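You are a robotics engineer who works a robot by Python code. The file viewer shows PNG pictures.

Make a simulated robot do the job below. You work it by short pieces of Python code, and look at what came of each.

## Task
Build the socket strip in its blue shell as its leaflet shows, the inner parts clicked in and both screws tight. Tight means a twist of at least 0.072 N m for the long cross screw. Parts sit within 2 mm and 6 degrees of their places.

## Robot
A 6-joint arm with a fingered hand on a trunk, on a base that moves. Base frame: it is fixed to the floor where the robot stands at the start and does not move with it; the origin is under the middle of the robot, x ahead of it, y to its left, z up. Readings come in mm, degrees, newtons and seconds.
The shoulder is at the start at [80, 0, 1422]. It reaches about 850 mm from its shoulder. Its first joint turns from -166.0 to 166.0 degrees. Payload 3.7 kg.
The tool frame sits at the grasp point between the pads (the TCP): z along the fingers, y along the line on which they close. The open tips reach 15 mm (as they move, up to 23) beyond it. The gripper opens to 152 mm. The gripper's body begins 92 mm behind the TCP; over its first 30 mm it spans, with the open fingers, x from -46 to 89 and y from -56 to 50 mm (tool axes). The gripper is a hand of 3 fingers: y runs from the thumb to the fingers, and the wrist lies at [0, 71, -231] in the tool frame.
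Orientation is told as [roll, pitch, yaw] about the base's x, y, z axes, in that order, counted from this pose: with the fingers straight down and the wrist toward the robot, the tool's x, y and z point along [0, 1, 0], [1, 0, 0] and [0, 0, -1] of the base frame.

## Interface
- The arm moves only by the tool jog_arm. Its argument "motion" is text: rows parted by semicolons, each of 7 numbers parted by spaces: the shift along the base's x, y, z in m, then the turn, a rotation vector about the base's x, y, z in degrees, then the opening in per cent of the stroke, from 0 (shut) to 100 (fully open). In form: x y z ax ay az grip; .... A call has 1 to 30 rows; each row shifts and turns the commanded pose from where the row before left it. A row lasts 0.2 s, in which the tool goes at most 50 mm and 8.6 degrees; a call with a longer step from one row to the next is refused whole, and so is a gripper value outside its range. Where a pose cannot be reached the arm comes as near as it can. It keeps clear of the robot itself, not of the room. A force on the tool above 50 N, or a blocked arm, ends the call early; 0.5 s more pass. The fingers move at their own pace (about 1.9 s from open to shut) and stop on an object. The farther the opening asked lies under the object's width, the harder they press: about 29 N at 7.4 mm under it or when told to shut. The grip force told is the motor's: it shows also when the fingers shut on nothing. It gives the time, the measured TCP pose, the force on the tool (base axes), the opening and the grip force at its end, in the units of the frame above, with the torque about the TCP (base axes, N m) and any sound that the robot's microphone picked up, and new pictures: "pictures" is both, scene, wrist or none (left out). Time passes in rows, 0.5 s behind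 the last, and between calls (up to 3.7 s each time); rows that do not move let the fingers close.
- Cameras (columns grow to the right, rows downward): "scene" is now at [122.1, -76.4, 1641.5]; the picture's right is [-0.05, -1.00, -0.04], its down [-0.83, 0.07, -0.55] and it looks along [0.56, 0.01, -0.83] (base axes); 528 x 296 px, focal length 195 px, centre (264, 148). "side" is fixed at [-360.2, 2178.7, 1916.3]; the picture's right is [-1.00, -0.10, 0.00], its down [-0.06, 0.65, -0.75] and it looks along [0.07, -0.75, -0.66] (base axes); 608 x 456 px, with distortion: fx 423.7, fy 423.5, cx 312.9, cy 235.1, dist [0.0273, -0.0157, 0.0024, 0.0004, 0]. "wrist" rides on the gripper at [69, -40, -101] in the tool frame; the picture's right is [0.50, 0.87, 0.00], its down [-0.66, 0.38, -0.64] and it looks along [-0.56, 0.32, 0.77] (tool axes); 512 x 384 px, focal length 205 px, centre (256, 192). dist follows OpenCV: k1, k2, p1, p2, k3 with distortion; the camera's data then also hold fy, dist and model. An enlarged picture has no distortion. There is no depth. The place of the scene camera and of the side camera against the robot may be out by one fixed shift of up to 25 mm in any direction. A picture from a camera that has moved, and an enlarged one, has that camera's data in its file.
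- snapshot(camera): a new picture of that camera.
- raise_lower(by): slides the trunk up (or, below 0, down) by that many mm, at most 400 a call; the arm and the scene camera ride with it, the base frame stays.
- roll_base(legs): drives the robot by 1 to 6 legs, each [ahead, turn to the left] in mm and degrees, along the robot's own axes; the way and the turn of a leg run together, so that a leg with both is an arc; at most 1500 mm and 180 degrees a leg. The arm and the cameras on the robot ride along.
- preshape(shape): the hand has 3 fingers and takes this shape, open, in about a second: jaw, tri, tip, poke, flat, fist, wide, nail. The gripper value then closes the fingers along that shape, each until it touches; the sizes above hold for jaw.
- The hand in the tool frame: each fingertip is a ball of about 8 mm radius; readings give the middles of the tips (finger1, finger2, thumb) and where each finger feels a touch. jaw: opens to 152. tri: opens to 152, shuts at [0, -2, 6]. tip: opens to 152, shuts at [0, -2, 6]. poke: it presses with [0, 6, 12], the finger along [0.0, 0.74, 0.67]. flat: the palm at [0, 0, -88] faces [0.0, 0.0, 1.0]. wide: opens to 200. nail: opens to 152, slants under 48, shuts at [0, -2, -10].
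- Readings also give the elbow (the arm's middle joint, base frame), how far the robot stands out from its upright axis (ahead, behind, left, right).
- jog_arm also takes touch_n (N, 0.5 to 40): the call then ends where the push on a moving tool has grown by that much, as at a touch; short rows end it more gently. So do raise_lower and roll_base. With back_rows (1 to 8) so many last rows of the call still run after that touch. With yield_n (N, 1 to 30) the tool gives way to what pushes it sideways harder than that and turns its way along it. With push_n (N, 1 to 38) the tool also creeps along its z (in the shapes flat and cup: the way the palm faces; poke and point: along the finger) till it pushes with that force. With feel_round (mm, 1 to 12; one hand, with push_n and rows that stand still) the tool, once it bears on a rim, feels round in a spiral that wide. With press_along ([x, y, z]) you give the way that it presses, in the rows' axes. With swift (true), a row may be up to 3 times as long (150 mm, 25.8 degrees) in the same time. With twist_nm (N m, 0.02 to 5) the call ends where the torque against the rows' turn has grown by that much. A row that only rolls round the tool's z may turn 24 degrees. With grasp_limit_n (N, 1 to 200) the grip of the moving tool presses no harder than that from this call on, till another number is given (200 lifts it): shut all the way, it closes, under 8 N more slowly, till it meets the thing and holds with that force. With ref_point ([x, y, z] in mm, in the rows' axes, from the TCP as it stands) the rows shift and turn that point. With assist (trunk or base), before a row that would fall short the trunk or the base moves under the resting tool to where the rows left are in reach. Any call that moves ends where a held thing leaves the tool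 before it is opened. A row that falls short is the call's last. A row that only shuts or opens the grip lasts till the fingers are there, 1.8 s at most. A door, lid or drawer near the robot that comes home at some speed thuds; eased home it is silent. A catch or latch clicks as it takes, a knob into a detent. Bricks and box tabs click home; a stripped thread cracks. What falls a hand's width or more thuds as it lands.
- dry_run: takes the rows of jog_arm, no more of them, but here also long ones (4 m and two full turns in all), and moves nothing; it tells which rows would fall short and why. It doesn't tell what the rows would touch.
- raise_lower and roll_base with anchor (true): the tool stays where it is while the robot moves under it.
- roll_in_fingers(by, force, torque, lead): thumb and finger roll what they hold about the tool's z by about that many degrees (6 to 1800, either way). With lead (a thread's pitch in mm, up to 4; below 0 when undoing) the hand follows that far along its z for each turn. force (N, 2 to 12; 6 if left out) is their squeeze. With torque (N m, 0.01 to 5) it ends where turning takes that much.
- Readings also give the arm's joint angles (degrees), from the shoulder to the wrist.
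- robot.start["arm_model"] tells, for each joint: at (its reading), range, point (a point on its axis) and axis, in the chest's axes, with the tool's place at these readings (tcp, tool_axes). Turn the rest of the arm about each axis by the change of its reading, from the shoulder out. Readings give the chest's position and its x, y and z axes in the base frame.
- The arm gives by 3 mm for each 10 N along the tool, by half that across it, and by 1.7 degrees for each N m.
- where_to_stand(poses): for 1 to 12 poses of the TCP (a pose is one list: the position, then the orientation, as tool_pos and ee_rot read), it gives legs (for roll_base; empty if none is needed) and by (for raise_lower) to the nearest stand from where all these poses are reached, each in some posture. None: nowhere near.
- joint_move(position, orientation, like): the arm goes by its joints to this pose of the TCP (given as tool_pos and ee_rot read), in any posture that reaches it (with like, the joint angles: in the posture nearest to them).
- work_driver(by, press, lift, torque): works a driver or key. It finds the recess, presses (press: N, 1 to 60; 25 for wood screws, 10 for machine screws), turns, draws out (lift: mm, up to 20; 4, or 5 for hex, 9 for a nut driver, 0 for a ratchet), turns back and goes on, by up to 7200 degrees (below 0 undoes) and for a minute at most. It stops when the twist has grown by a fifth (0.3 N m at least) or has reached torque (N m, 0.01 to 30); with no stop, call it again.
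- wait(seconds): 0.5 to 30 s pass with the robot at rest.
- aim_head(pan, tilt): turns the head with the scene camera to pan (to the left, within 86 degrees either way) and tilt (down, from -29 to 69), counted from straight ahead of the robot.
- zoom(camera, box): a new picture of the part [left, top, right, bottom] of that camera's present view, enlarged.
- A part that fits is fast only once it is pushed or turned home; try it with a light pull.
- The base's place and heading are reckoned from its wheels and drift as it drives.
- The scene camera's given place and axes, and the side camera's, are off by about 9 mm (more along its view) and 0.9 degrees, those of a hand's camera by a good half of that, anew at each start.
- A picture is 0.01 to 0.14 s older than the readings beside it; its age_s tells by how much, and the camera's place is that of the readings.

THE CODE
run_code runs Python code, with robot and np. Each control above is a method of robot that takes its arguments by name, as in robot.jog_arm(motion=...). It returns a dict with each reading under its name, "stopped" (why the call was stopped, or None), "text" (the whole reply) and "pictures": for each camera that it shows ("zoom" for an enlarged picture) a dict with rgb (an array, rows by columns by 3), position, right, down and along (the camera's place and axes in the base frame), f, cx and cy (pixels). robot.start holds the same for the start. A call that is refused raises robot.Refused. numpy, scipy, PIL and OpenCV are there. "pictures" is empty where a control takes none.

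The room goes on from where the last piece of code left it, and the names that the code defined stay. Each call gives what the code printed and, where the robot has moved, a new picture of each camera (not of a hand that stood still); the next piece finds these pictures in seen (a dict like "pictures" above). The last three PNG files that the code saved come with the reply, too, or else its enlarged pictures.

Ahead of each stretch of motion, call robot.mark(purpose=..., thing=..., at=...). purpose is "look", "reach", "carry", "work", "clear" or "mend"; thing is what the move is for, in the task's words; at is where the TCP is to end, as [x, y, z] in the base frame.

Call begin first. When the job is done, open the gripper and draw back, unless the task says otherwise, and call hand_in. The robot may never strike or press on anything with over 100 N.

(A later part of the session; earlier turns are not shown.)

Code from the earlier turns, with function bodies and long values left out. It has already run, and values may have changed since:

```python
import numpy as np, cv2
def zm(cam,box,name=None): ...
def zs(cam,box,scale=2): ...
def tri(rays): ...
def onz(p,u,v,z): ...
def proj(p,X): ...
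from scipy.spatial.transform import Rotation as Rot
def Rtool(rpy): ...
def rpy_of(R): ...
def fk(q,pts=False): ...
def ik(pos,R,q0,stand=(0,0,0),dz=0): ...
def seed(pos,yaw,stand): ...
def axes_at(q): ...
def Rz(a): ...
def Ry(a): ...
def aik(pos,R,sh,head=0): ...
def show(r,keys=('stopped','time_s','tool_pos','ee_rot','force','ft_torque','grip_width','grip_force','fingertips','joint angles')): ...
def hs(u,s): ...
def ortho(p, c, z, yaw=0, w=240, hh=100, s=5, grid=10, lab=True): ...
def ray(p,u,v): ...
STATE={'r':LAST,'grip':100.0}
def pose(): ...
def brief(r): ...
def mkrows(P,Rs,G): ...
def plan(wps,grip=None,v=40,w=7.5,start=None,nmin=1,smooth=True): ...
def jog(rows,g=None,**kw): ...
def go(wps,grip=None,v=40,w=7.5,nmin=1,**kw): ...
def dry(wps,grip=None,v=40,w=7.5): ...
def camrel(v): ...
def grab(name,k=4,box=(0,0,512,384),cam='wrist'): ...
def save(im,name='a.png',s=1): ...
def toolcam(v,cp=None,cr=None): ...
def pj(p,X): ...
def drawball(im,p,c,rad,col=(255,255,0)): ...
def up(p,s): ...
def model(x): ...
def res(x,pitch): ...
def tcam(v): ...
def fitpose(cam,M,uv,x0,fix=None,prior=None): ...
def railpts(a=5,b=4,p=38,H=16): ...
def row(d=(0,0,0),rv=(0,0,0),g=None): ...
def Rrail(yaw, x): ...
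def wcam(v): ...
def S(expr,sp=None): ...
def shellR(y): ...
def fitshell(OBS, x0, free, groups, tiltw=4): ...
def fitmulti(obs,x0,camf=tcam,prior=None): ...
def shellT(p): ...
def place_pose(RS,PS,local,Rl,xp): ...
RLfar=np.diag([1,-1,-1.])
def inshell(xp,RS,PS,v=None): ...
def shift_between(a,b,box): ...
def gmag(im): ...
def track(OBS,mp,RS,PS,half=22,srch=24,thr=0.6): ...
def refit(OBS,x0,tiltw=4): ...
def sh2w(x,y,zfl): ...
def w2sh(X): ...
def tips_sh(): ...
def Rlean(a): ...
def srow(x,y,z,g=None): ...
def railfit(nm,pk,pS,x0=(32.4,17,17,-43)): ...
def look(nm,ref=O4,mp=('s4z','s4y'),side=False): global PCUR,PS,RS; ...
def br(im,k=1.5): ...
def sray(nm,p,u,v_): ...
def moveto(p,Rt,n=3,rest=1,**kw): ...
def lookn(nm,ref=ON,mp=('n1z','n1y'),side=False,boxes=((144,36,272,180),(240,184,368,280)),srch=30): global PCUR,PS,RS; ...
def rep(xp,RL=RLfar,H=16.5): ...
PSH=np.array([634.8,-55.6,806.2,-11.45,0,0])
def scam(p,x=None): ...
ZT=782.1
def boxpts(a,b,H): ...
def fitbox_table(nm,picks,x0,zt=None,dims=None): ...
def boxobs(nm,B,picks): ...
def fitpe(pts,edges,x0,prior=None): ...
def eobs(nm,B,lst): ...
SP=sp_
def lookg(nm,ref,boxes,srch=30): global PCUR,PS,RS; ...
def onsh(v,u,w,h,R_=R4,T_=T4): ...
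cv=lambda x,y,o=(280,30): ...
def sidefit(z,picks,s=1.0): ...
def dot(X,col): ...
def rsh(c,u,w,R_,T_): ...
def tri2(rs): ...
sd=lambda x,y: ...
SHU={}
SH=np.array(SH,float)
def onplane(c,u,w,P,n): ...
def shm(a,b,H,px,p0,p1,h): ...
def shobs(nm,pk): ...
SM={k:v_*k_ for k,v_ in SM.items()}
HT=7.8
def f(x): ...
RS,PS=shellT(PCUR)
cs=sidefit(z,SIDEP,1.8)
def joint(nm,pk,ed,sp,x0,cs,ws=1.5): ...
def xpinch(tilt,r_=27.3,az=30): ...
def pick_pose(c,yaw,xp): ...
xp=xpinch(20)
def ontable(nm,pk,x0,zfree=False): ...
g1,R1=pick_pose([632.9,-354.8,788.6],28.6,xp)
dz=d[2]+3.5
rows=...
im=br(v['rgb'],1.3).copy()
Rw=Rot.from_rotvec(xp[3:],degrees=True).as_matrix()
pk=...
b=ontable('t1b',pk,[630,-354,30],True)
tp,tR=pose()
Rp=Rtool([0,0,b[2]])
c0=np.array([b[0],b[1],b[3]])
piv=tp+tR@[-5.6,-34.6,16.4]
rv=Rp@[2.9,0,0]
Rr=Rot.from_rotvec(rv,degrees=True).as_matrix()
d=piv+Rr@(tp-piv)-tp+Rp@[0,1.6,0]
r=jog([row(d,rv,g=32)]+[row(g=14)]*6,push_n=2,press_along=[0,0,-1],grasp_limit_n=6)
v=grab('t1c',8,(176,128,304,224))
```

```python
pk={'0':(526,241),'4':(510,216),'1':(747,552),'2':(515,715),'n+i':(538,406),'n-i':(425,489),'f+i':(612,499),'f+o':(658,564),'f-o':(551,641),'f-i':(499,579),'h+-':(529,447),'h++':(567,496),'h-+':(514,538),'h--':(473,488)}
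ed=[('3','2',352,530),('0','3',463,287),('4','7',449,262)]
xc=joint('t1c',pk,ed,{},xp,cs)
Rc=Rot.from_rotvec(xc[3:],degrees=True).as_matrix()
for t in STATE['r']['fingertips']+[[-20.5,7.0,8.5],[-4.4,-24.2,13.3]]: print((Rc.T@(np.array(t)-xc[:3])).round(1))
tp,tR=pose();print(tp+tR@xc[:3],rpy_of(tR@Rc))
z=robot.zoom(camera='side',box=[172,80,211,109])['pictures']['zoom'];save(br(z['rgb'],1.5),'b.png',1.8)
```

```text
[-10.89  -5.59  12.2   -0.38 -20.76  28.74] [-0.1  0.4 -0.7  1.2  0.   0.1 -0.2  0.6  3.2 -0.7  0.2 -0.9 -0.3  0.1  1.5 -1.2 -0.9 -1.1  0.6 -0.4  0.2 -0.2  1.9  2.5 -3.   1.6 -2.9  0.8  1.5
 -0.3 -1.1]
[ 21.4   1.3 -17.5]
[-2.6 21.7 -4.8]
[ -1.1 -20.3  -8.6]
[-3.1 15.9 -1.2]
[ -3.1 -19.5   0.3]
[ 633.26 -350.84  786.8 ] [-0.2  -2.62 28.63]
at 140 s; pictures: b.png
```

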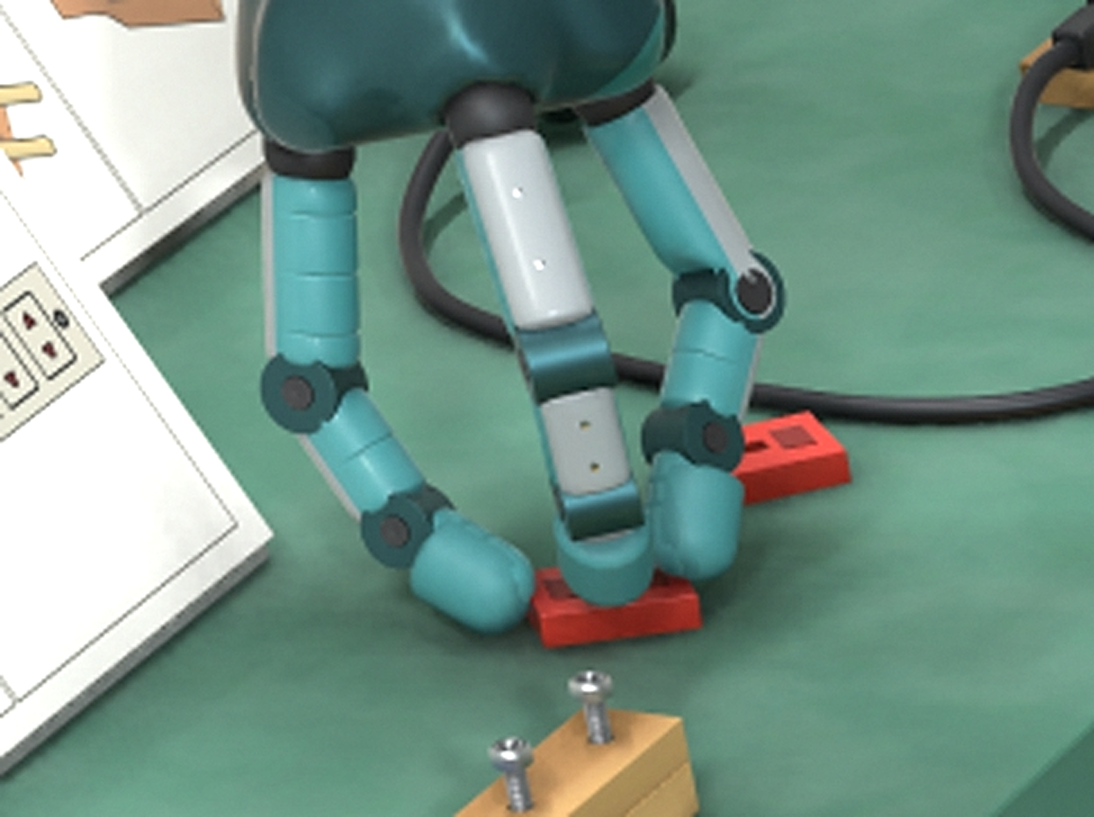

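```python
robot.mark(purpose='mend',thing='shutter',at=list(tp-[0,0,3.5]))
Rp=tR@Rc
rows=[row(g=28.5),row(Rp@[1.0,0.5,0]+[0,0,-1.0],g=28.5)]+[row([0,0,-1.0],g=28.5)]*5+[row([0,0,-0.6],g=14),row(g=14),row(g=14),row(g=14)]
r=jog(rows,touch_n=2.5,back_rows=4,grasp_limit_n=6)
print(r['stopped'],r['text'][:520])
v=grab('t1d',8,(176,128,304,224));save(br(v['rgb'],1.3),'a.png')
z=robot.zoom(camera='side',box=[172,80,211,109])['pictures']['zoom'];save(br(z['rgb'],1.5),'b.png',1.8)
```

```text
time_s: 144.3
tool_pos: [630.2, -342.8, 801.5]
ee_rot: [18.8, -7.3, 57.0]
force: [0.8, -1.2, -0.5]
mean force: [-0.14, -0.35, 0.58]
ft_torque: [-0.01, -0.02, -0.02]
grip_width: 22.7
grip_force: 5.9
fingertips: [[11.9, 7.1, 2.9], [-11.3, 5.8, 2.7], [-0.8, -16.0, 4.0]]
touch: [[5.7, 3.4, 1.4], [-6.6, 0.2, 2.3], [-3.8, -10.6, 5.4]]
joint angles: [28.8, 11.2, 0.0, 71.5, -32.6, -100.3, -95.1]
joints allow a turn about the tool's z of: [30.0, -70.0]
a touch in row 6; it went on from row 8
stopped in row 11: the held thing left the tool; the commanded pose is now the measured one
stopped in row 11: the held thing left the tool; the commanded pose is now the measured one time_s: 144.3
tool_pos: [630.2, -342.8, 801.5]
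ee_rot: [18.8, -7.3, 57.0]
force: [0.8, -1.2, -0.5]
mean force: [-0.14, -0.35, 0.58]
ft_torque: [-0.01, -0.02, -0.02]
grip_width: 22.7
grip_force: 5.9
shape: jaw
fingertips: [[11.9, 7.1, 2.9], [-11.3, 5.8, 2.7], [-0.8, -16.0, 4.0]]
touch: [[5.7, 3.4, 1.4], [-6.6, 0.2, 2.3], [-3.8, -10.6, 5.4]]
joint angles: [28.8, 11.2, 0.0, 71.5, -32.6, -100.3, -95.1]
elbow: [492.0, -221.6, 1098.6]
joints allow a turn about the tool's z of: [30.0, -70.0]
a touch in row 6; it went on f
at 144 s; pictures: scene, wrist, side, a.png, b.png
```

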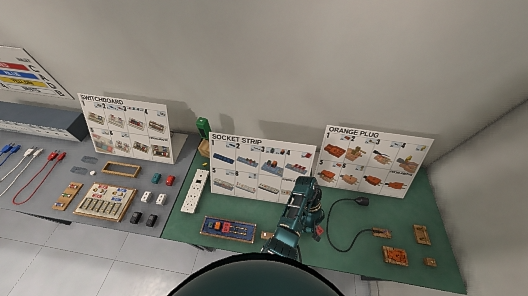

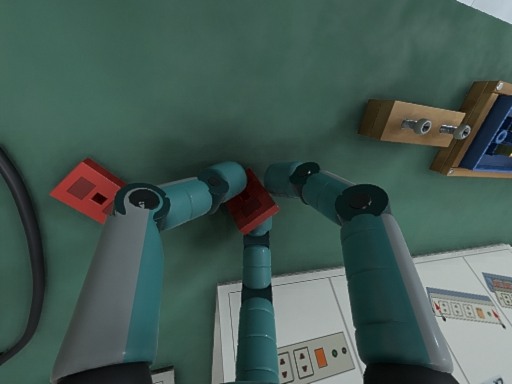

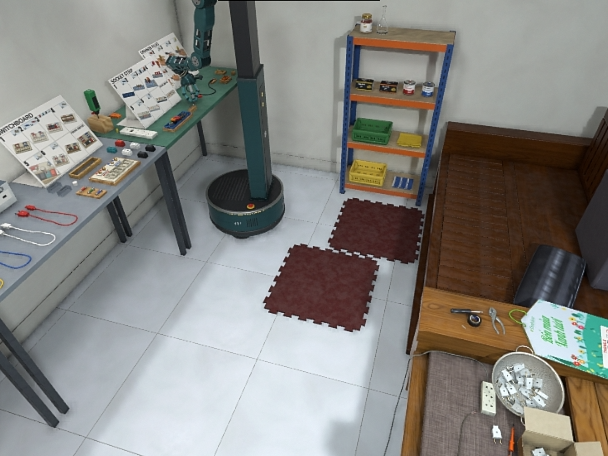

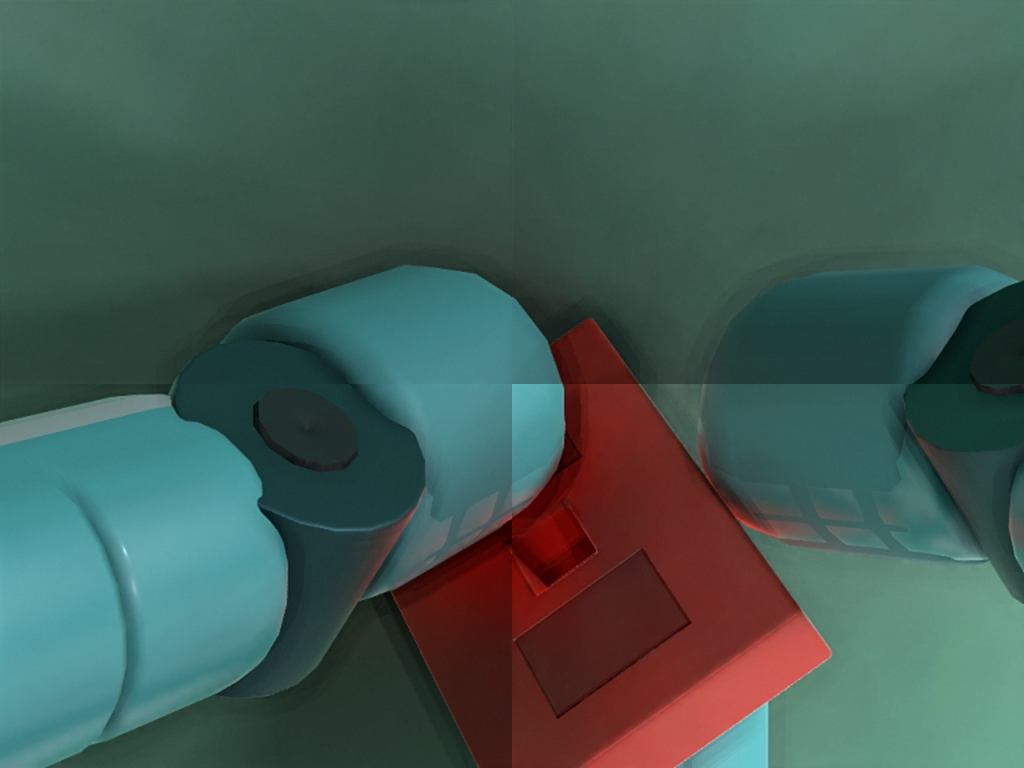

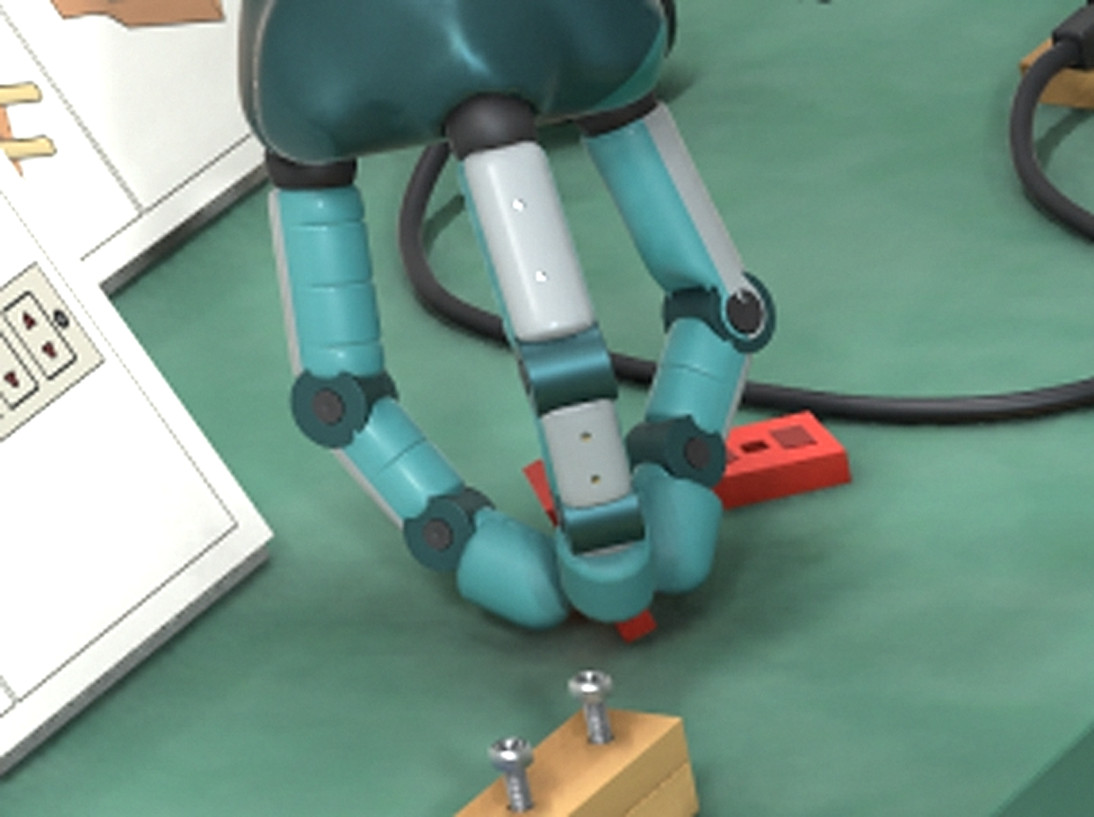

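```python
pk={'0':(595,316),'1':(797,606),'5':(833,654),'f+i':(642,548),'f+o':(691,622),'f-o':(558,718),'f-i':(514,641),'h+-':(570,502),'h++':(598,552),'h-+':(537,596),'n+i':(583,455)}
ed=[('3','2',392,595),('3','2',476,767),('5','6',690,760),('0','3',552,341)]
x0=np.r_[-5,0,0,(Rot.from_rotvec(xc[3:],degrees=True)*Rot.from_rotvec([-50,0,0],degrees=True)).as_rotvec(degrees=True)]
xf=joint('t1d',pk,ed,{},x0,cs)
tp,tR=pose();Rf=tR@Rot.from_rotvec(xf[3:],degrees=True).as_matrix()
print('tilt',np.degrees(np.arccos(-Rf[2,2])))
C=np.array([tp+tR@xf[:3]+Rf@SM[str(i)] for i in range(8)]);print(C.round(1),C.mean(0))
print([(tp+tR@np.array(t)).round(1) for t in STATE['r']['fingertips']])
```

```text
[ -4.39  -5.43  -1.04 -66.08 -34.08  12.25] [-3.  -0.4  1.1  1.   0.9 -0.4  1.5  0.4 -0.5 -0.2 -1.9  0.8  0.9  0.8 -3.1 -4.2  0.8 -2.3 -3.3  1.1  1.5  1.3  1.4  0.1 -2.8  3.3]
tilt 70.79161481316544
[[ 619.3 -341.2  783.5]
 [ 629.8 -335.6  817.6]
 [ 642.8 -358.2  817.3]
 [ 632.3 -363.8  783.2]
 [ 625.7 -337.5  780.9]
 [ 636.2 -331.9  815. ]
 [ 649.2 -354.5  814.7]
 [ 638.7 -360.1  780.6]] [ 634.24 -347.88  799.1 ]
[array([ 623.7, -330.4,  803.5]), array([ 642. , -342.7,  796.1]), array([ 621.4, -355.4,  795.5])]
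at 144 s; pictures: none, as the robot has not moved
```

```python
u=np.array([0.87,0.49,0])
robot.mark(purpose='mend',thing='shutter',at=list(tp+u*11+[0,0,5]))
r=jog([row(u*3,g=14),row(u*3,g=22),row(u*3+[0,0,1],g=30),row(u*2+[0,0,2],g=38),row([0,0,2],g=46),row(g=46)])
print(r['stopped'],r['text'][:420])
v=grab('t1e',8,(192,128,320,224));save(br(v['rgb'],1.3),'a.png')
z=robot.zoom(camera='side',box=[172,80,211,109])['pictures']['zoom'];save(br(z['rgb'],1.5),'b.png',1.8)
```

```text
time_s: 146.0
tool_pos: [639.7, -337.3, 805.4]
ee_rot: [18.8, -7.3, 57.0]
force: [-0.2, 0.7, -0.7]
ft_torque: [0.01, 0.02, -0.03]
grip_width: 67.8
grip_force: 0.2
fingertips: [[36.4, 21.1, 5.8], [-36.8, 20.5, 5.6], [-0.3, -42.5, 5.9]]
joint angles: [27.2, 12.0, 0.0, 71.5, -32.2, -101.8, -94.2]
joints allow a turn about the tool's z of: [30.0, -70.0]
None time_s: 146.0
tool_pos: [639.7, -337.3, 805.4]
ee_rot: [18.8, -7.3, 57.0]
force: [-0.2, 0.7, -0.7]
ft_torque: [0.01, 0.02, -0.03]
grip_width: 67.8
grip_force: 0.2
shape: jaw
fingertips: [[36.4, 21.1, 5.8], [-36.8, 20.5, 5.6], [-0.3, -42.5, 5.9]]
joint angles: [27.2, 12.0, 0.0, 71.5, -32.2, -101.8, -94.2]
elbow: [498.3, -223.3, 1095.3]
joints allow a turn about the tool's z of: [30.0, -70.0]
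trunk travel left (down, u
at 146 s; pictures: scene, wrist, side, a.png, b.png
```

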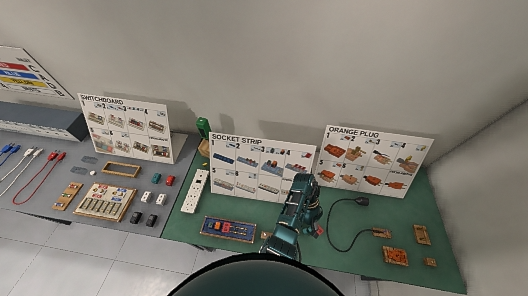

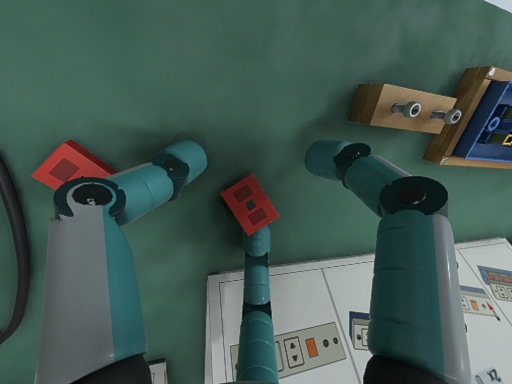

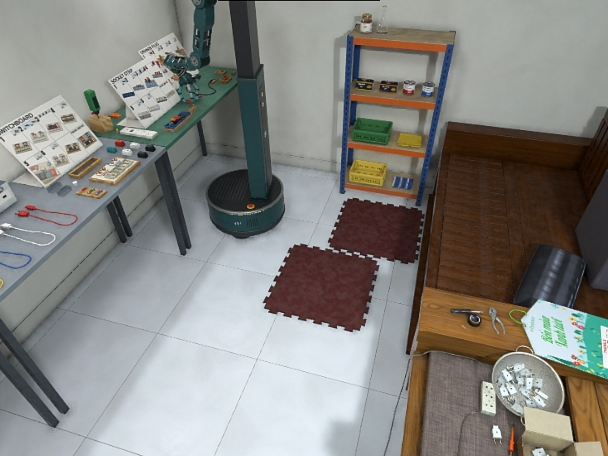

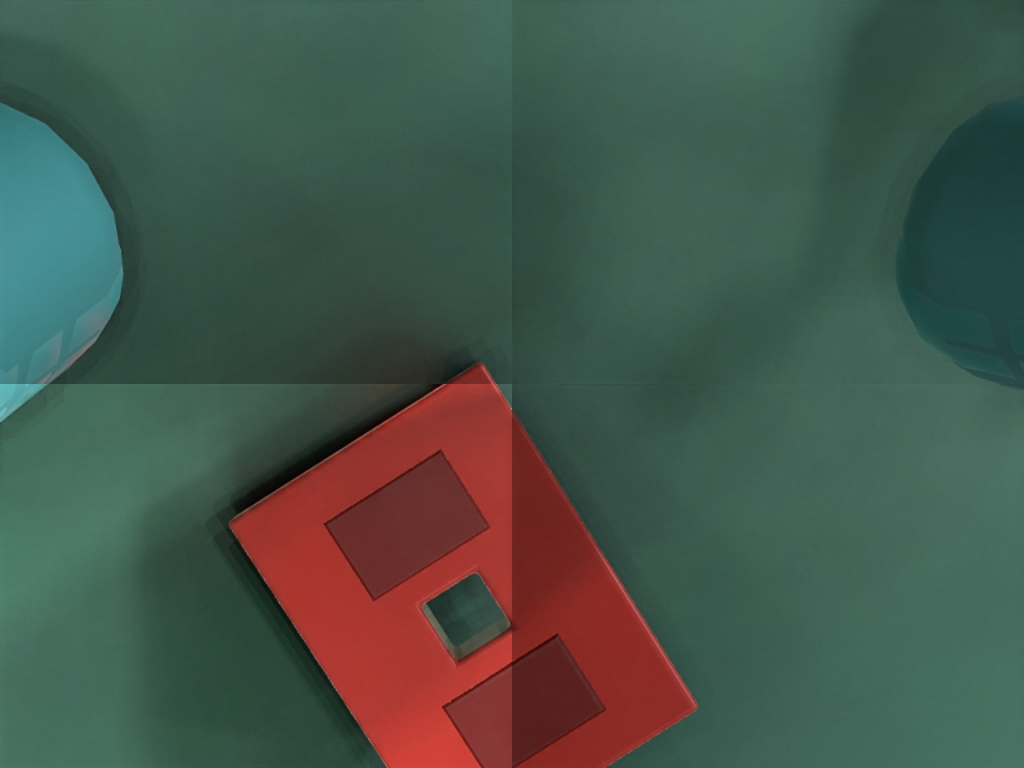

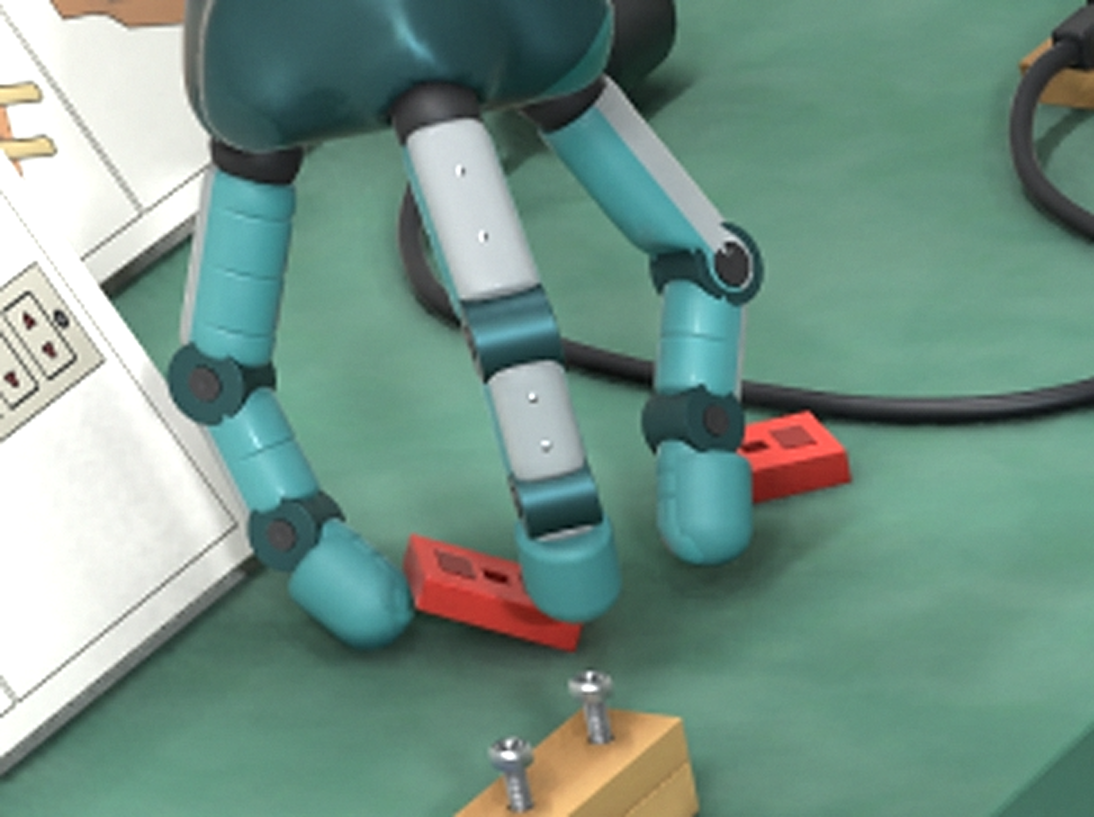

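```python
pk={'0':(482,362),'1':(698,708),'3':(229,524),'n+o':(441,450),'n+i':(490,527),'n-i':(374,601),'n-o':(323,524),'f+i':(559,633),'f+o':(606,709),'f-i':(442,707),'h+-':(479,568),'h++':(516,627),'h-+':(458,665),'h--':(417,604)}
x0=np.r_[-10,0,5,(Rot.from_rotvec(xc[3:],degrees=True)*Rot.from_rotvec([-22,0,0],degrees=True)).as_rotvec(degrees=True)]
xf=joint('t1e',pk,[],{},x0,cs)
tp,tR=pose();Rf=tR@Rot.from_rotvec(xf[3:],degrees=True).as_matrix()
C=np.array([tp+tR@xf[:3]+Rf@SM[str(i)] for i in range(8)]);print(C.round(1),rpy_of(Rf))
pv=(C[4]+C[7])/2;yy=np.degrees(np.arctan2(Rf[1,1],Rf[0,1]));c1=pv[:2]+18*np.array([np.cos(np.radians(yy)),np.sin(np.radians(yy))]);print(c1,yy)
xA=np.array([0,2.1,7.5,0,0,0.])
gA,RA=pick_pose(np.r_[c1,ZT+HT],yy,xA);print(gA,aik(gA,RA,SH),aik(gA+[0,0,16],RA,SH))
wps=[(tp+[2,-1,9],rpy_of(tR)*[0.75,0.75,1]-[0,0,4]),(gA+[0,0,17],yy)]
rows,Y,g=plan(wps,56,20,7.5)
for y in Y:
    Rr=Rtool(y[3:]);print([(y[:3]+Rr@np.array([50.6*np.cos(a),50.6*np.sin(a),6])).round(0).tolist() for a in np.radians([30,150,270])],round(aik(y[:3],Rr,SH)[1]))
```

```text
[-16.3    4.89   7.22 -22.54 -27.7   27.79] [ 0.1  1.1  0.9 -0.4 -0.6 -0.1  0.4 -1.   0.9 -0.3 -0.  -0.2  0.9 -0.5 -0.6 -0.1  0.6 -0.4  0.4 -0.6 -1.5  0.4 -0.8  0.4 -2.3  0.2  0.7  2.3]
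[[ 633.9 -334.2  786.2]
 [ 663.4 -320.4  801.7]
 [ 674.4 -344.   801.9]
 [ 644.9 -357.8  786.4]
 [ 637.  -332.8  779.1]
 [ 666.5 -319.   794.6]
 [ 677.5 -342.6  794.9]
 [ 648.  -356.5  779.4]] [ -0.49 -25.45  25.09]
[ 658.78 -337.  ] 25.089715845372666
[ 656.87 -337.89  797.4 ] (array([  22.97,    8.7 ,    0.  ,   75.47,  -30.68, -110.47,  -52.16]), np.float64(4.532279012737192)) (array([  22.97,    8.11,    0.  ,   79.81,  -31.46, -113.67,  -54.24]), np.float64(1.3278870853791602))
[[616.0, -294.0, 817.0], [688.0, -336.0, 789.0], [611.0, -378.0, 793.0]] 13
[[619.0, -293.0, 819.0], [689.0, -339.0, 795.0], [611.0, -377.0, 798.0]] 12
[[625.0, -291.0, 820.0], [692.0, -344.0, 801.0], [610.0, -376.0, 804.0]] 10
[[633.0, -289.0, 818.0], [694.0, -350.0, 803.0], [610.0, -373.0, 805.0]] 8
[[641.0, -288.0, 815.0], [696.0, -355.0, 804.0], [610.0, -369.0, 806.0]] 6
[[649.0, -287.0, 812.0], [697.0, -360.0, 806.0], [610.0, -365.0, 807.0]] 4
[[657.0, -287.0, 810.0], [698.0, -365.0, 808.0], [611.0, -361.0, 808.0]] 2
[[661.0, -287.0, 808.0], [698.0, -367.0, 808.0], [611.0, -359.0, 808.0]] 1
at 146 s; pictures: none, as the robot has not moved
```

```python
r=jog([row([1,0,1.0],g=54),row(g=54)])
v=grab('t1f',8,(192,128,320,224));save(br(v['rgb'],1.3),'a.png')
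print(r['text'][:260])
```

```text
time_s: 146.7
tool_pos: [640.4, -337.8, 806.9]
ee_rot: [18.7, -7.1, 57.1]
force: [0.0, 0.5, 0.5]
ft_torque: [0.0, -0.05, 0.0]
grip_width: 81.1
grip_force: 0.1
fingertips: [[41.4, 24.0, 5.9], [-41.6, 23.9, 5.8], [0.6, -49.6, 5.8]]
touch: [-, [-45.2, 19.9, 15.1], -]
joint angles: [27.1, 12.2, 0.0, 71.6, -32.2, -101.9, -94.2]
joints allow a turn about the tool's z of: [30.0, -70.0]
time_s: 146.7
tool_pos: [640.4, -337.8, 806.9]
ee_rot: [18.7, -7.1, 57.1]
force: [0.0, 0.5, 0.5]
ft_torque: [0.0, -0.05, 0.0]
grip_width: 81.1
grip_force: 0.1
shape: jaw
fingertips: [[41.4, 24.0, 5.9], [-41.6, 23.9, 5.8], [0.6, -49.6, 5.8]]
touch: [-, [-45.2,
at 147 s; pictures: scene, wrist, side, a.png
```

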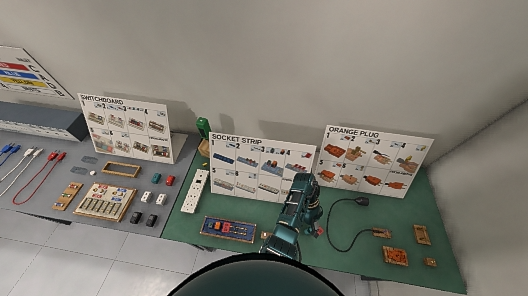

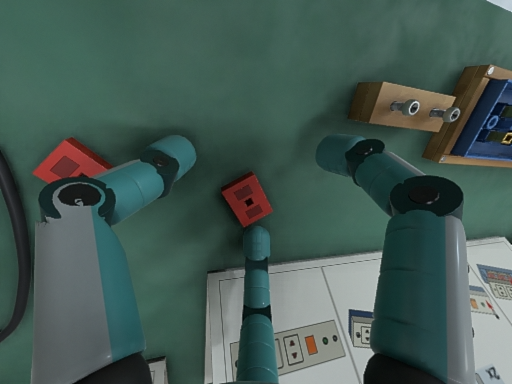

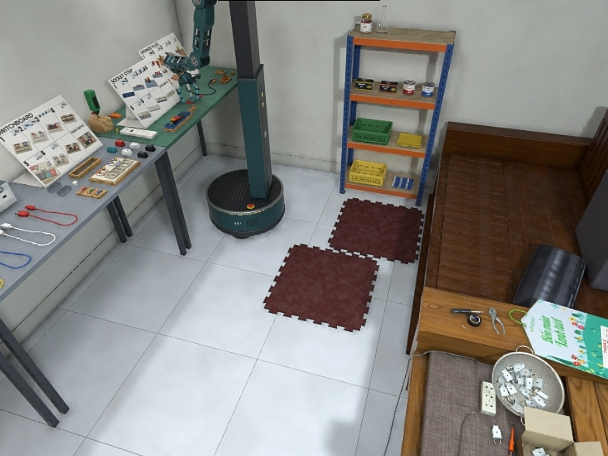

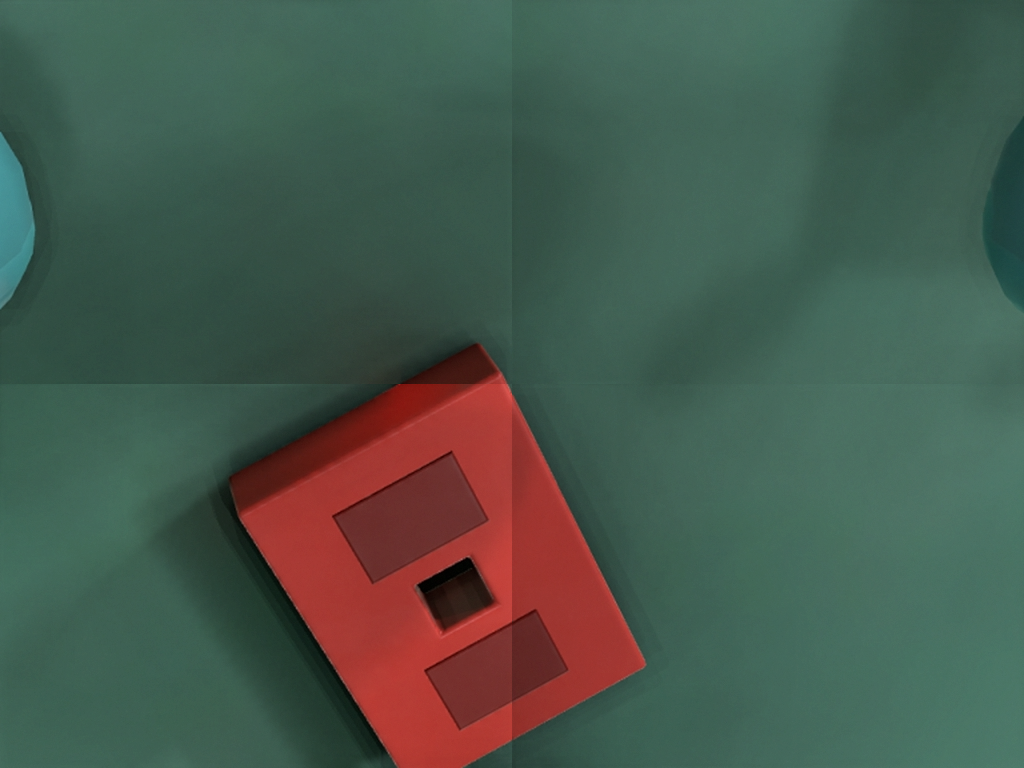

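```python
pk={'0':(500,374),'4':(479,343),'1':(647,665),'3':(240,519),'7':(229,479),'n+o':(453,450),'n+i':(489,521),'n-i':(373,584),'n-o':(332,516),'f+i':(537,609),'f+o':(568,671),'f-o':(461,730),'f-i':(424,670),'h+-':(473,553),'h++':(502,606),'h-+':(444,637),'h--':(413,585)}
b=ontable('t1f',pk,[655,-337,25],True)
tp,tR=pose();print('table by touch',tp+tR@[-45.2,19.9,15.1],'plate bottom',b[3]-HT)
for hz in(0,30,50):
    gA,RA=pick_pose([b[0],b[1],ZT+HT],b[2],xA);print(hz,gA,aik(gA,RA,SH+[0,0,hz]),aik(gA+[0,0,16],RA,SH+[0,0,hz])[1])
    for k in(0,1):
        p,Rt=place_pose(RS,PS,[SP['x2']+38*k,0,SP['zf']+16.7+HT],RLfar,xA);q,m=aik(p,Rt,SH+[0,0,hz]);print('  post',k+2,q.round(0),m)
    g2,R2=pick_pose(np.r_[SHU['2'][0][:2],ZT+HT],SHU['2'][1],xA);print('  pick2',aik(g2,R2,SH+[0,0,hz]))
```

```text
[ 657.68 -338.68   21.06  787.24] 0.9856860401548201
table by touch [ 684.94 -338.86  780.79] plate bottom 779.4355640831805
0 [ 655.72 -339.44  797.4 ] (array([  23.85,    9.29,    0.  ,   74.69,  -29.27, -111.86,  -49.14]), np.float64(3.141006081639489)) -0.12272115938182537
  post 2 [ -33.  -19.    0.  110.  -30.  -64. -129.] 37.04650328520145
  post 3 [ -23.  -23.    0.  113.  -26.  -58. -138.] 34.31718942693806
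  pick2 (array([ 38.74,   9.35,   0.  ,  74.6 , -38.51, -94.98, -74.43]), np.float64(20.024787929594225))
30 [ 655.72 -339.44  797.4 ] (array([  23.85,   11.08,    0.  ,   65.38,  -28.05, -105.27,  -45.34]), np.float64(9.730610595349859)) 6.126773266083333
  post 2 [ -33.  -18.    0.  103.  -32.  -58. -125.] 44.25767165317936
  post 3 [ -23.  -22.    0.  105.  -28.  -52. -134.] 37.80463113964518
  pick2 (array([ 38.74,  11.15,   0.  ,  65.29, -38.34, -89.09, -69.76]), np.float64(25.913125311130727))
50 [ 655.72 -339.44  797.4 ] (array([  23.85,   12.9 ,    0.  ,   58.02,  -27.47, -100.36,  -42.7 ]), np.float64(14.638559019742004)) 10.671021362999198
  post 2 [ -33.  -17.    0.   98.  -34.  -55. -122.] 48.89656786707883
  post 3 [ -23.  -21.    0.  100.  -29.  -49. -132.] 40.396506683844166
  pick2 (array([ 38.74,  12.98,   0.  ,  57.91, -38.53, -84.74, -66.31]), np.float64(30.26318134171781))
at 147 s; pictures: none, as the robot has not moved
```

```python
SM={k:v_*0.990 for k,v_ in SM.items()};HT=7.7
b=ontable('t1f',pk,[655,-337,25],True)
gA,RA=pick_pose([b[0],b[1],b[3]],b[2],xA)
robot.mark(purpose='mend',thing='shutter',at=list(gA))
r=robot.raise_lower(by=45);STATE['r']=r;SH=SH+[0,0,45]
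print(r['text'][:200])
r=go([(gA+[0,0,15],b[2])],grip=26,v=14,w=7.5)
print(r['stopped'],r['text'][:330])
v=grab('t1g',8,(192,120,320,216))
tp,tR=pose();want=tR.T@(np.array([b[0],b[1],b[3]])-tp);print(want)
im=br(v['rgb'],1.3).copy()
for k,M in SM.items():
    u=pj(tcam(v),M+want);cv2.circle(im,(int(round(u[0])),int(round(u[1]))),3,(255,255,0),1)
save(im,'a.png')
```

```text
[ 656.89 -338.94   21.06  788.52] 0.9856860359825014
time_s: 147.8
tool_pos: [640.9, -337.5, 852.6]
ee_rot: [18.7, -7.1, 57.1]
force: [-0.4, -0.2, -0.1]
ft_torque: [0.03, -0.02, 0.0]
grip_width: 82.2
grip_force: 0.1
shape: jaw
fingertips: [[41.4, 24.0, 
time_s: 149.7
tool_pos: [655.0, -340.4, 810.6]
ee_rot: [0.1, 0.1, 21.3]
force: [-0.6, -0.6, -0.3]
ft_torque: [0.04, 0.06, -0.01]
grip_width: 38.2
grip_force: 0.0
fingertips: [[22.6, 12.9, 5.2], [-22.1, 13.3, 5.4], [-0.2, -26.8, 6.4]]
joint angles: [23.5, 11.2, 0.0, 64.9, -28.1, -105.0, -45.5]
joints allow a turn about the tool's z of: [230.0, -120.0]
None time_s: 149.7
tool_pos: [655.0, -340.4, 810.6]
ee_rot: [0.1, 0.1, 21.3]
force: [-0.6, -0.6, -0.3]
ft_torque: [0.04, 0.06, -0.01]
grip_width: 38.2
grip_force: 0.0
shape: jaw
fingertips: [[22.6, 12.9, 5.2], [-22.1, 13.3, 5.4], [-0.2, -26.8, 6.4]]
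joint angles: [23.5, 11.2, 0.0, 64.9, -28.1, -105.0, -45.5]
elbow: [498.2, -212.3, 11
[ 0.64  2.33 22.07]
at 150 s; pictures: scene, wrist, side, a.png
```

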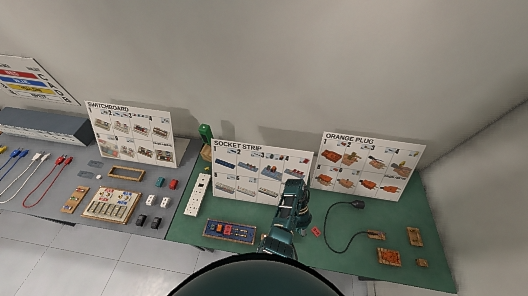

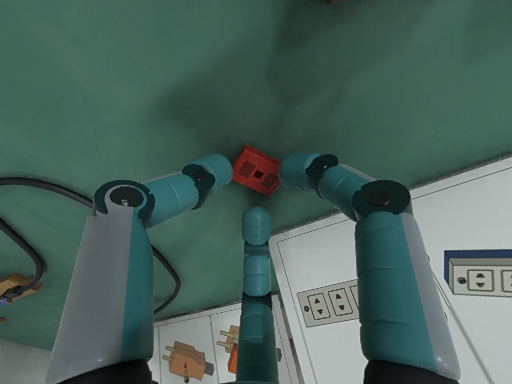

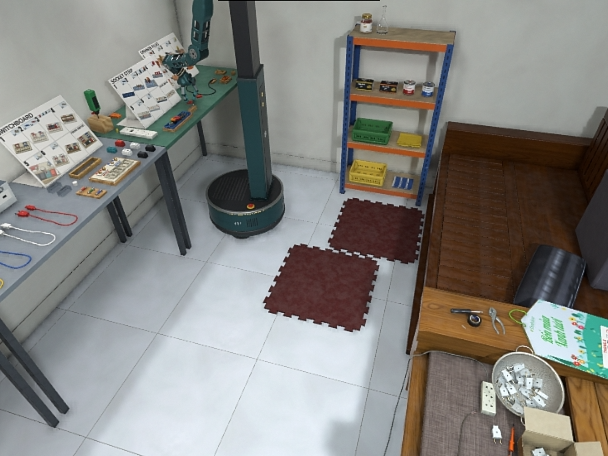

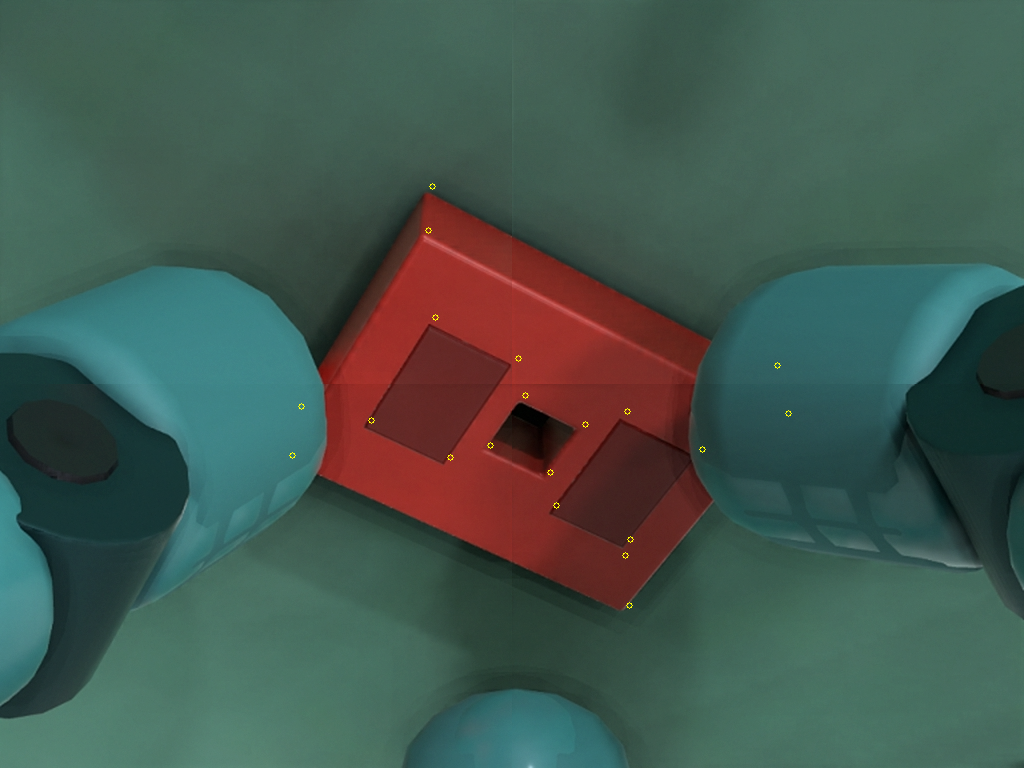

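```python
d=tR@[-0.3,0,0]
rows=[row(d+[0,0,-4.5],g=26),row([0,0,-4.5],g=26),row([0,0,-2.5],g=26)]+[row([0,0,-1.2],g=26)]*5+[row(g=26)]
r=jog(rows,touch_n=2)
print(r['stopped'],r['text'][:330])
r=jog([row(g=15.5)]*3,grasp_limit_n=7)
print(r['stopped'],r['text'][:460])
v=grab('t1h',8,(192,120,320,216));save(br(v['rgb'],1.3),'a.png')
z=robot.zoom(camera='side',box=[166,80,205,109])['pictures']['zoom'];save(br(z['rgb'],1.5),'b.png',1.8)
```

```text
time_s: 151.7
tool_pos: [654.1, -341.4, 796.2]
ee_rot: [0.1, -0.2, 21.3]
force: [0.1, 0.0, 0.6]
ft_torque: [0.03, 0.0, 0.0]
grip_width: 39.7
grip_force: 0.1
fingertips: [[24.4, 14.0, 6.2], [-24.1, 13.9, 6.3], [0.2, -28.2, 5.4]]
touch: [[23.7, 13.8, 15.8], -, -]
joint angles: [23.7, 12.5, 0.0, 59.8, -27.7, -101.4, -43.8]
joints allow a turn about the tool's z of: [230.0, -120.0]
stopped in row 8: the force on the tool changed by as much as was asked; the commanded pose now lies on the row's line, as far along as the tool got
stopped in row 8: the force on the tool changed by as much as was asked; the commanded pose now lies on the row's line, as far along as the tool got time_s: 151.7
tool_pos: [654.1, -341.4, 796.2]
ee_rot: [0.1, -0.2, 21.3]
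force: [0.1, 0.0, 0.6]
ft_torque: [0.03, 0.0, 0.0]
grip_width: 39.7
grip_force: 0.1
shape: jaw
fingertips: [[24.4, 14.0, 6.2], [-24.1, 13.9, 6.3], [0.2, -28.2, 5.4]]
touch: [[23.7, 13.8, 15.8], -, -]
joint angles: [23.7, 12.5, 0.0, 59.8, -27.7, -101.4, -43.
time_s: 153.1
tool_pos: [654.9, -340.7, 796.8]
ee_rot: [0.1, -0.1, 21.3]
force: [-0.3, -0.8, 0.0]
mean force: [-0.02, -0.2, 0.54]
ft_torque: [-0.01, 0.03, 0.0]
grip_width: 29.2
grip_force: 6.6
fingertips: [[19.5, 10.3, 5.9], [-18.7, 11.1, 6.9], [0.2, -21.3, 5.5]]
touch: [[12.9, 11.0, 7.9], [-13.6, 11.8, 7.4], [-0.1, -14.6, 8.0]]
joint angles: [23.6, 12.4, 0.0, 59.9, -27.6, -101.4, -43.6]
joints allow a turn about the tool's z of: [230.0, -120.0]
None time_s: 153.1
tool_pos: [654.9, -340.7, 796.8]
ee_rot: [0.1, -0.1, 21.3]
force: [-0.3, -0.8, 0.0]
mean force: [-0.02, -0.2, 0.54]
ft_torque: [-0.01, 0.03, 0.0]
grip_width: 29.2
grip_force: 6.6
shape: jaw
fingertips: [[19.5, 10.3, 5.9], [-18.7, 11.1, 6.9], [0.2, -21.3, 5.5]]
touch: [[12.9, 11.0, 7.9], [-13.6, 11.8, 7.4], [-0.1, -14.6, 8.0]]
joint angles: [23.6, 12.4, 0.0, 59.9, -27.6, -101.4, -43.6]
elbow: [501.8, -218.0, 1136.9]
joints allow a turn about t
at 153 s; pictures: scene, wrist, side, a.png, b.png
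```

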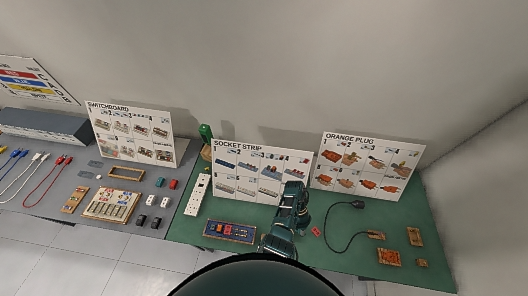

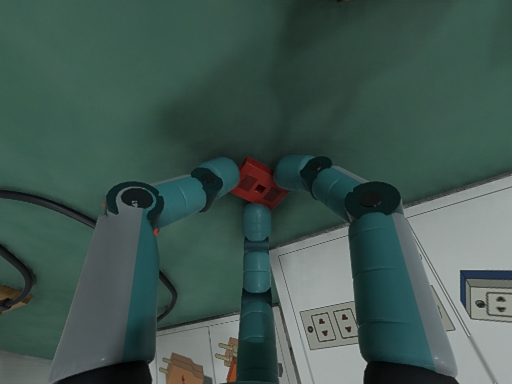

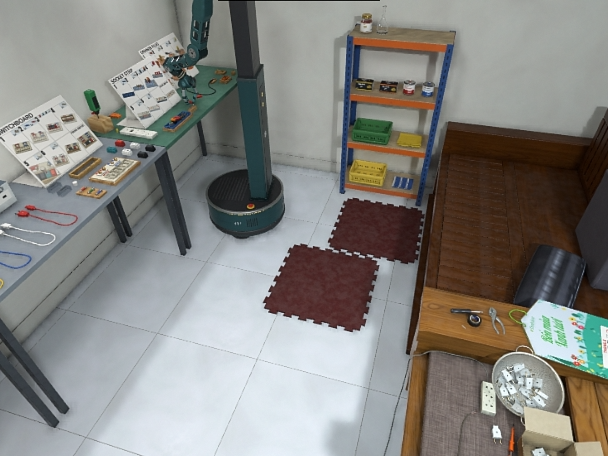

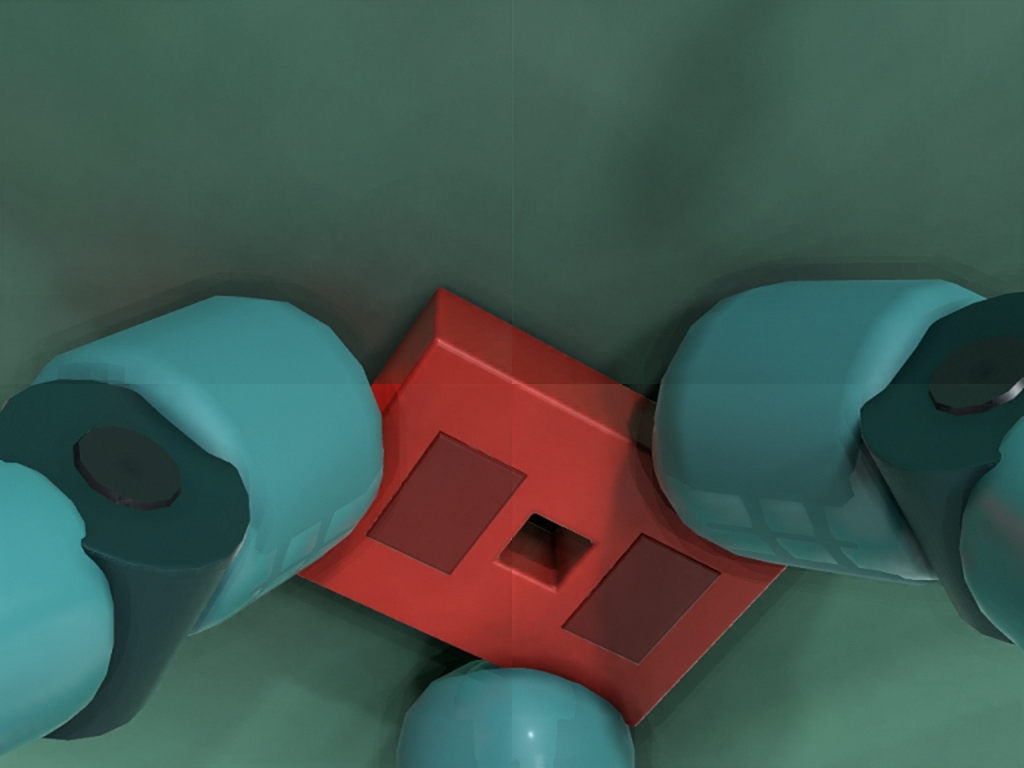

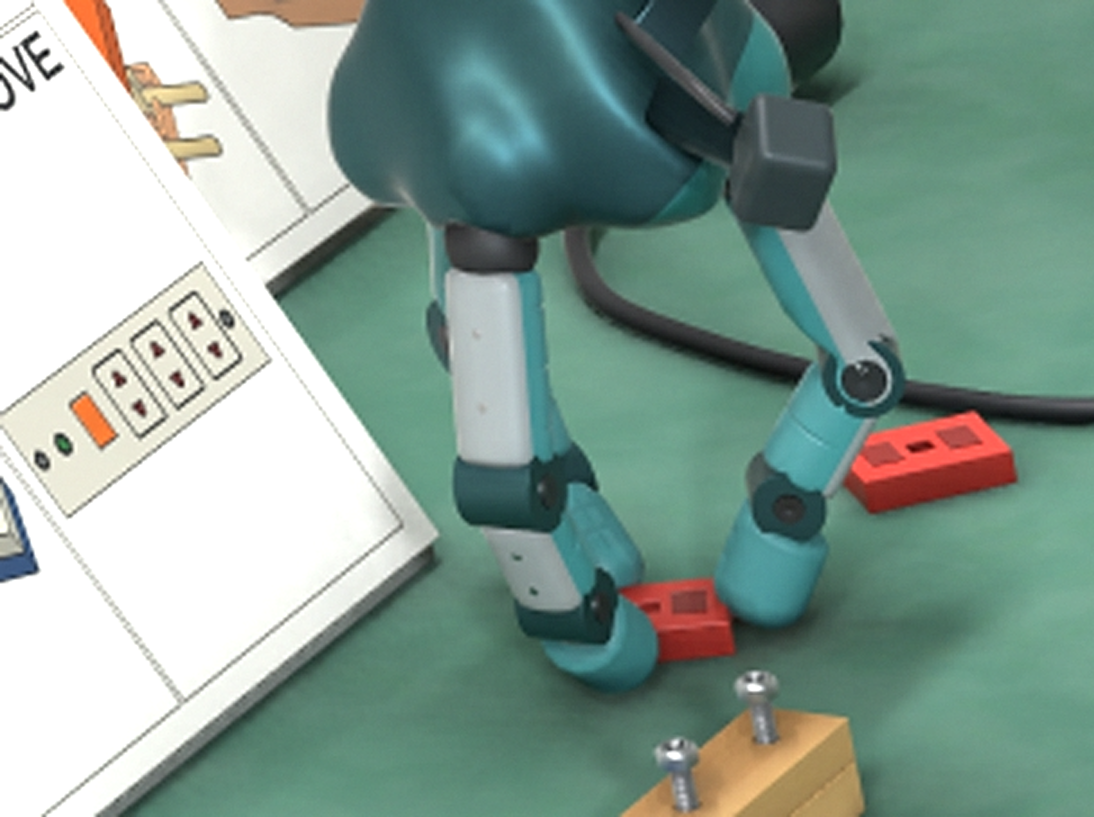

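```python
pkA={'0':(437,338),'4':(442,288),'2':(636,727),'n+o':(440,431),'n+i':(526,476),'n-i':(449,575),'n-o':(367,535),'f+i':(641,533),'f+o':(722,573),'f-o':(639,665),'f-i':(561,627),'h+-':(533,511),'h++':(596,542),'h-+':(556,591),'h--':(493,561)}
edA=[('3','2',298,575),('1','2',786,567),('4','5',655,402),('4','7',372,384)]
xA1=joint('t1h',pkA,edA,{},xA,cs)
RS,PS=shellT(PSH)
p,Rt=place_pose(RS,PS,[SP['x2'],0,SP['zf']+24+HT+12],RLfar,np.r_[xA1[:3],0,0,xA1[5]]);print(p,rpy_of(Rt))
tp,tR=pose()
wps=[(tp+[0,0,22],23),((662,-290,858),50),(p+[18,-40,16],150),(p,rpy_of(Rt))]
rows,Y,g=plan(wps,15.5,30,8.2)
print([round(aik(y[:3],Rtool(y[3:]),SH)[1]) for y in Y],len(rows))
print(robot.dry_run(motion='; '.join(rows))['text'])
robot.mark(purpose='carry',thing='shutter',at=list(p-[0,0,16]))
r=jog(rows)
print(r['stopped'],r['text'][:420])
v=grab('t1i',8,(192,96,320,240));save(br(v['rgb'],1.3),'a.png')
z=robot.zoom(camera='side',box=[158,100,197,129])['pictures']['zoom'];save(br(z['rgb'],1.5),'b.png',1.8)
```

```text
[-0.43  3.46  7.3  -0.19 -0.28  1.9 ] [-0.8  1.5 -2.3 -0.8 -1.4  1.7 -0.1 -0.8  1.1 -1.8  1.  -1.7 -1.4 -1.6  0.9 -0.8 -1.1 -0.9 -0.5 -2.8  0.5 -1.1  0.4  1.1  0.8  1.6  0.1  1.2  0.6
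  1.2 -0.5  1.1 -1.1  2. ]
[631.74 -88.21 844.72] [  0.     0.   170.45]
[14, 11, 8, 8, 8, 9, 11, 14, 17, 20, 23, 27, 30, 33, 37, 41, 42, 42, 42, 43, 43] 20
every row is in reach
fingertips at the last pose, as now bent (base frame): [[617.0, -104.0, 838.0], [623.0, -67.0, 838.0], [652.0, -91.0, 839.0]]
time_s: 157.7
tool_pos: [631.8, -87.4, 843.8]
ee_rot: [-0.2, 0.1, 170.4]
force: [-0.8, 0.5, -0.4]
ft_torque: [0.01, -0.02, -0.01]
grip_width: 30.0
grip_force: 6.9
fingertips: [[18.1, 11.8, 5.4], [-19.4, 10.4, 4.4], [0.2, -21.3, 5.5]]
touch: [[13.3, 10.2, 7.7], [-12.5, 11.1, 8.0], [0.2, -15.3, 8.2]]
joint angles: [-32.2, -18.1, 0.0, 103.3, -30.4, -56.9, -128.1]
joints allow a turn about the tool's z of: [90.0, -20.0]
None time_s: 157.7
tool_pos: [631.8, -87.4, 843.8]
ee_rot: [-0.2, 0.1, 170.4]
force: [-0.8, 0.5, -0.4]
ft_torque: [0.01, -0.02, -0.01]
grip_width: 30.0
grip_force: 6.9
shape: jaw
fingertips: [[18.1, 11.8, 5.4], [-19.4, 10.4, 4.4], [0.2, -21.3, 5.5]]
touch: [[13.3, 10.2, 7.7], [-12.5, 11.1, 8.0], [0.2, -15.3, 8.2]]
joint angles: [-32.2, -18.1, 0.0, 103.3, -30.4, -56.9, -128.1]
elbow: [340.0, -214.0, 1130.6]
joints allow a
at 158 s; pictures: scene, wrist, side, a.png, b.png
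```

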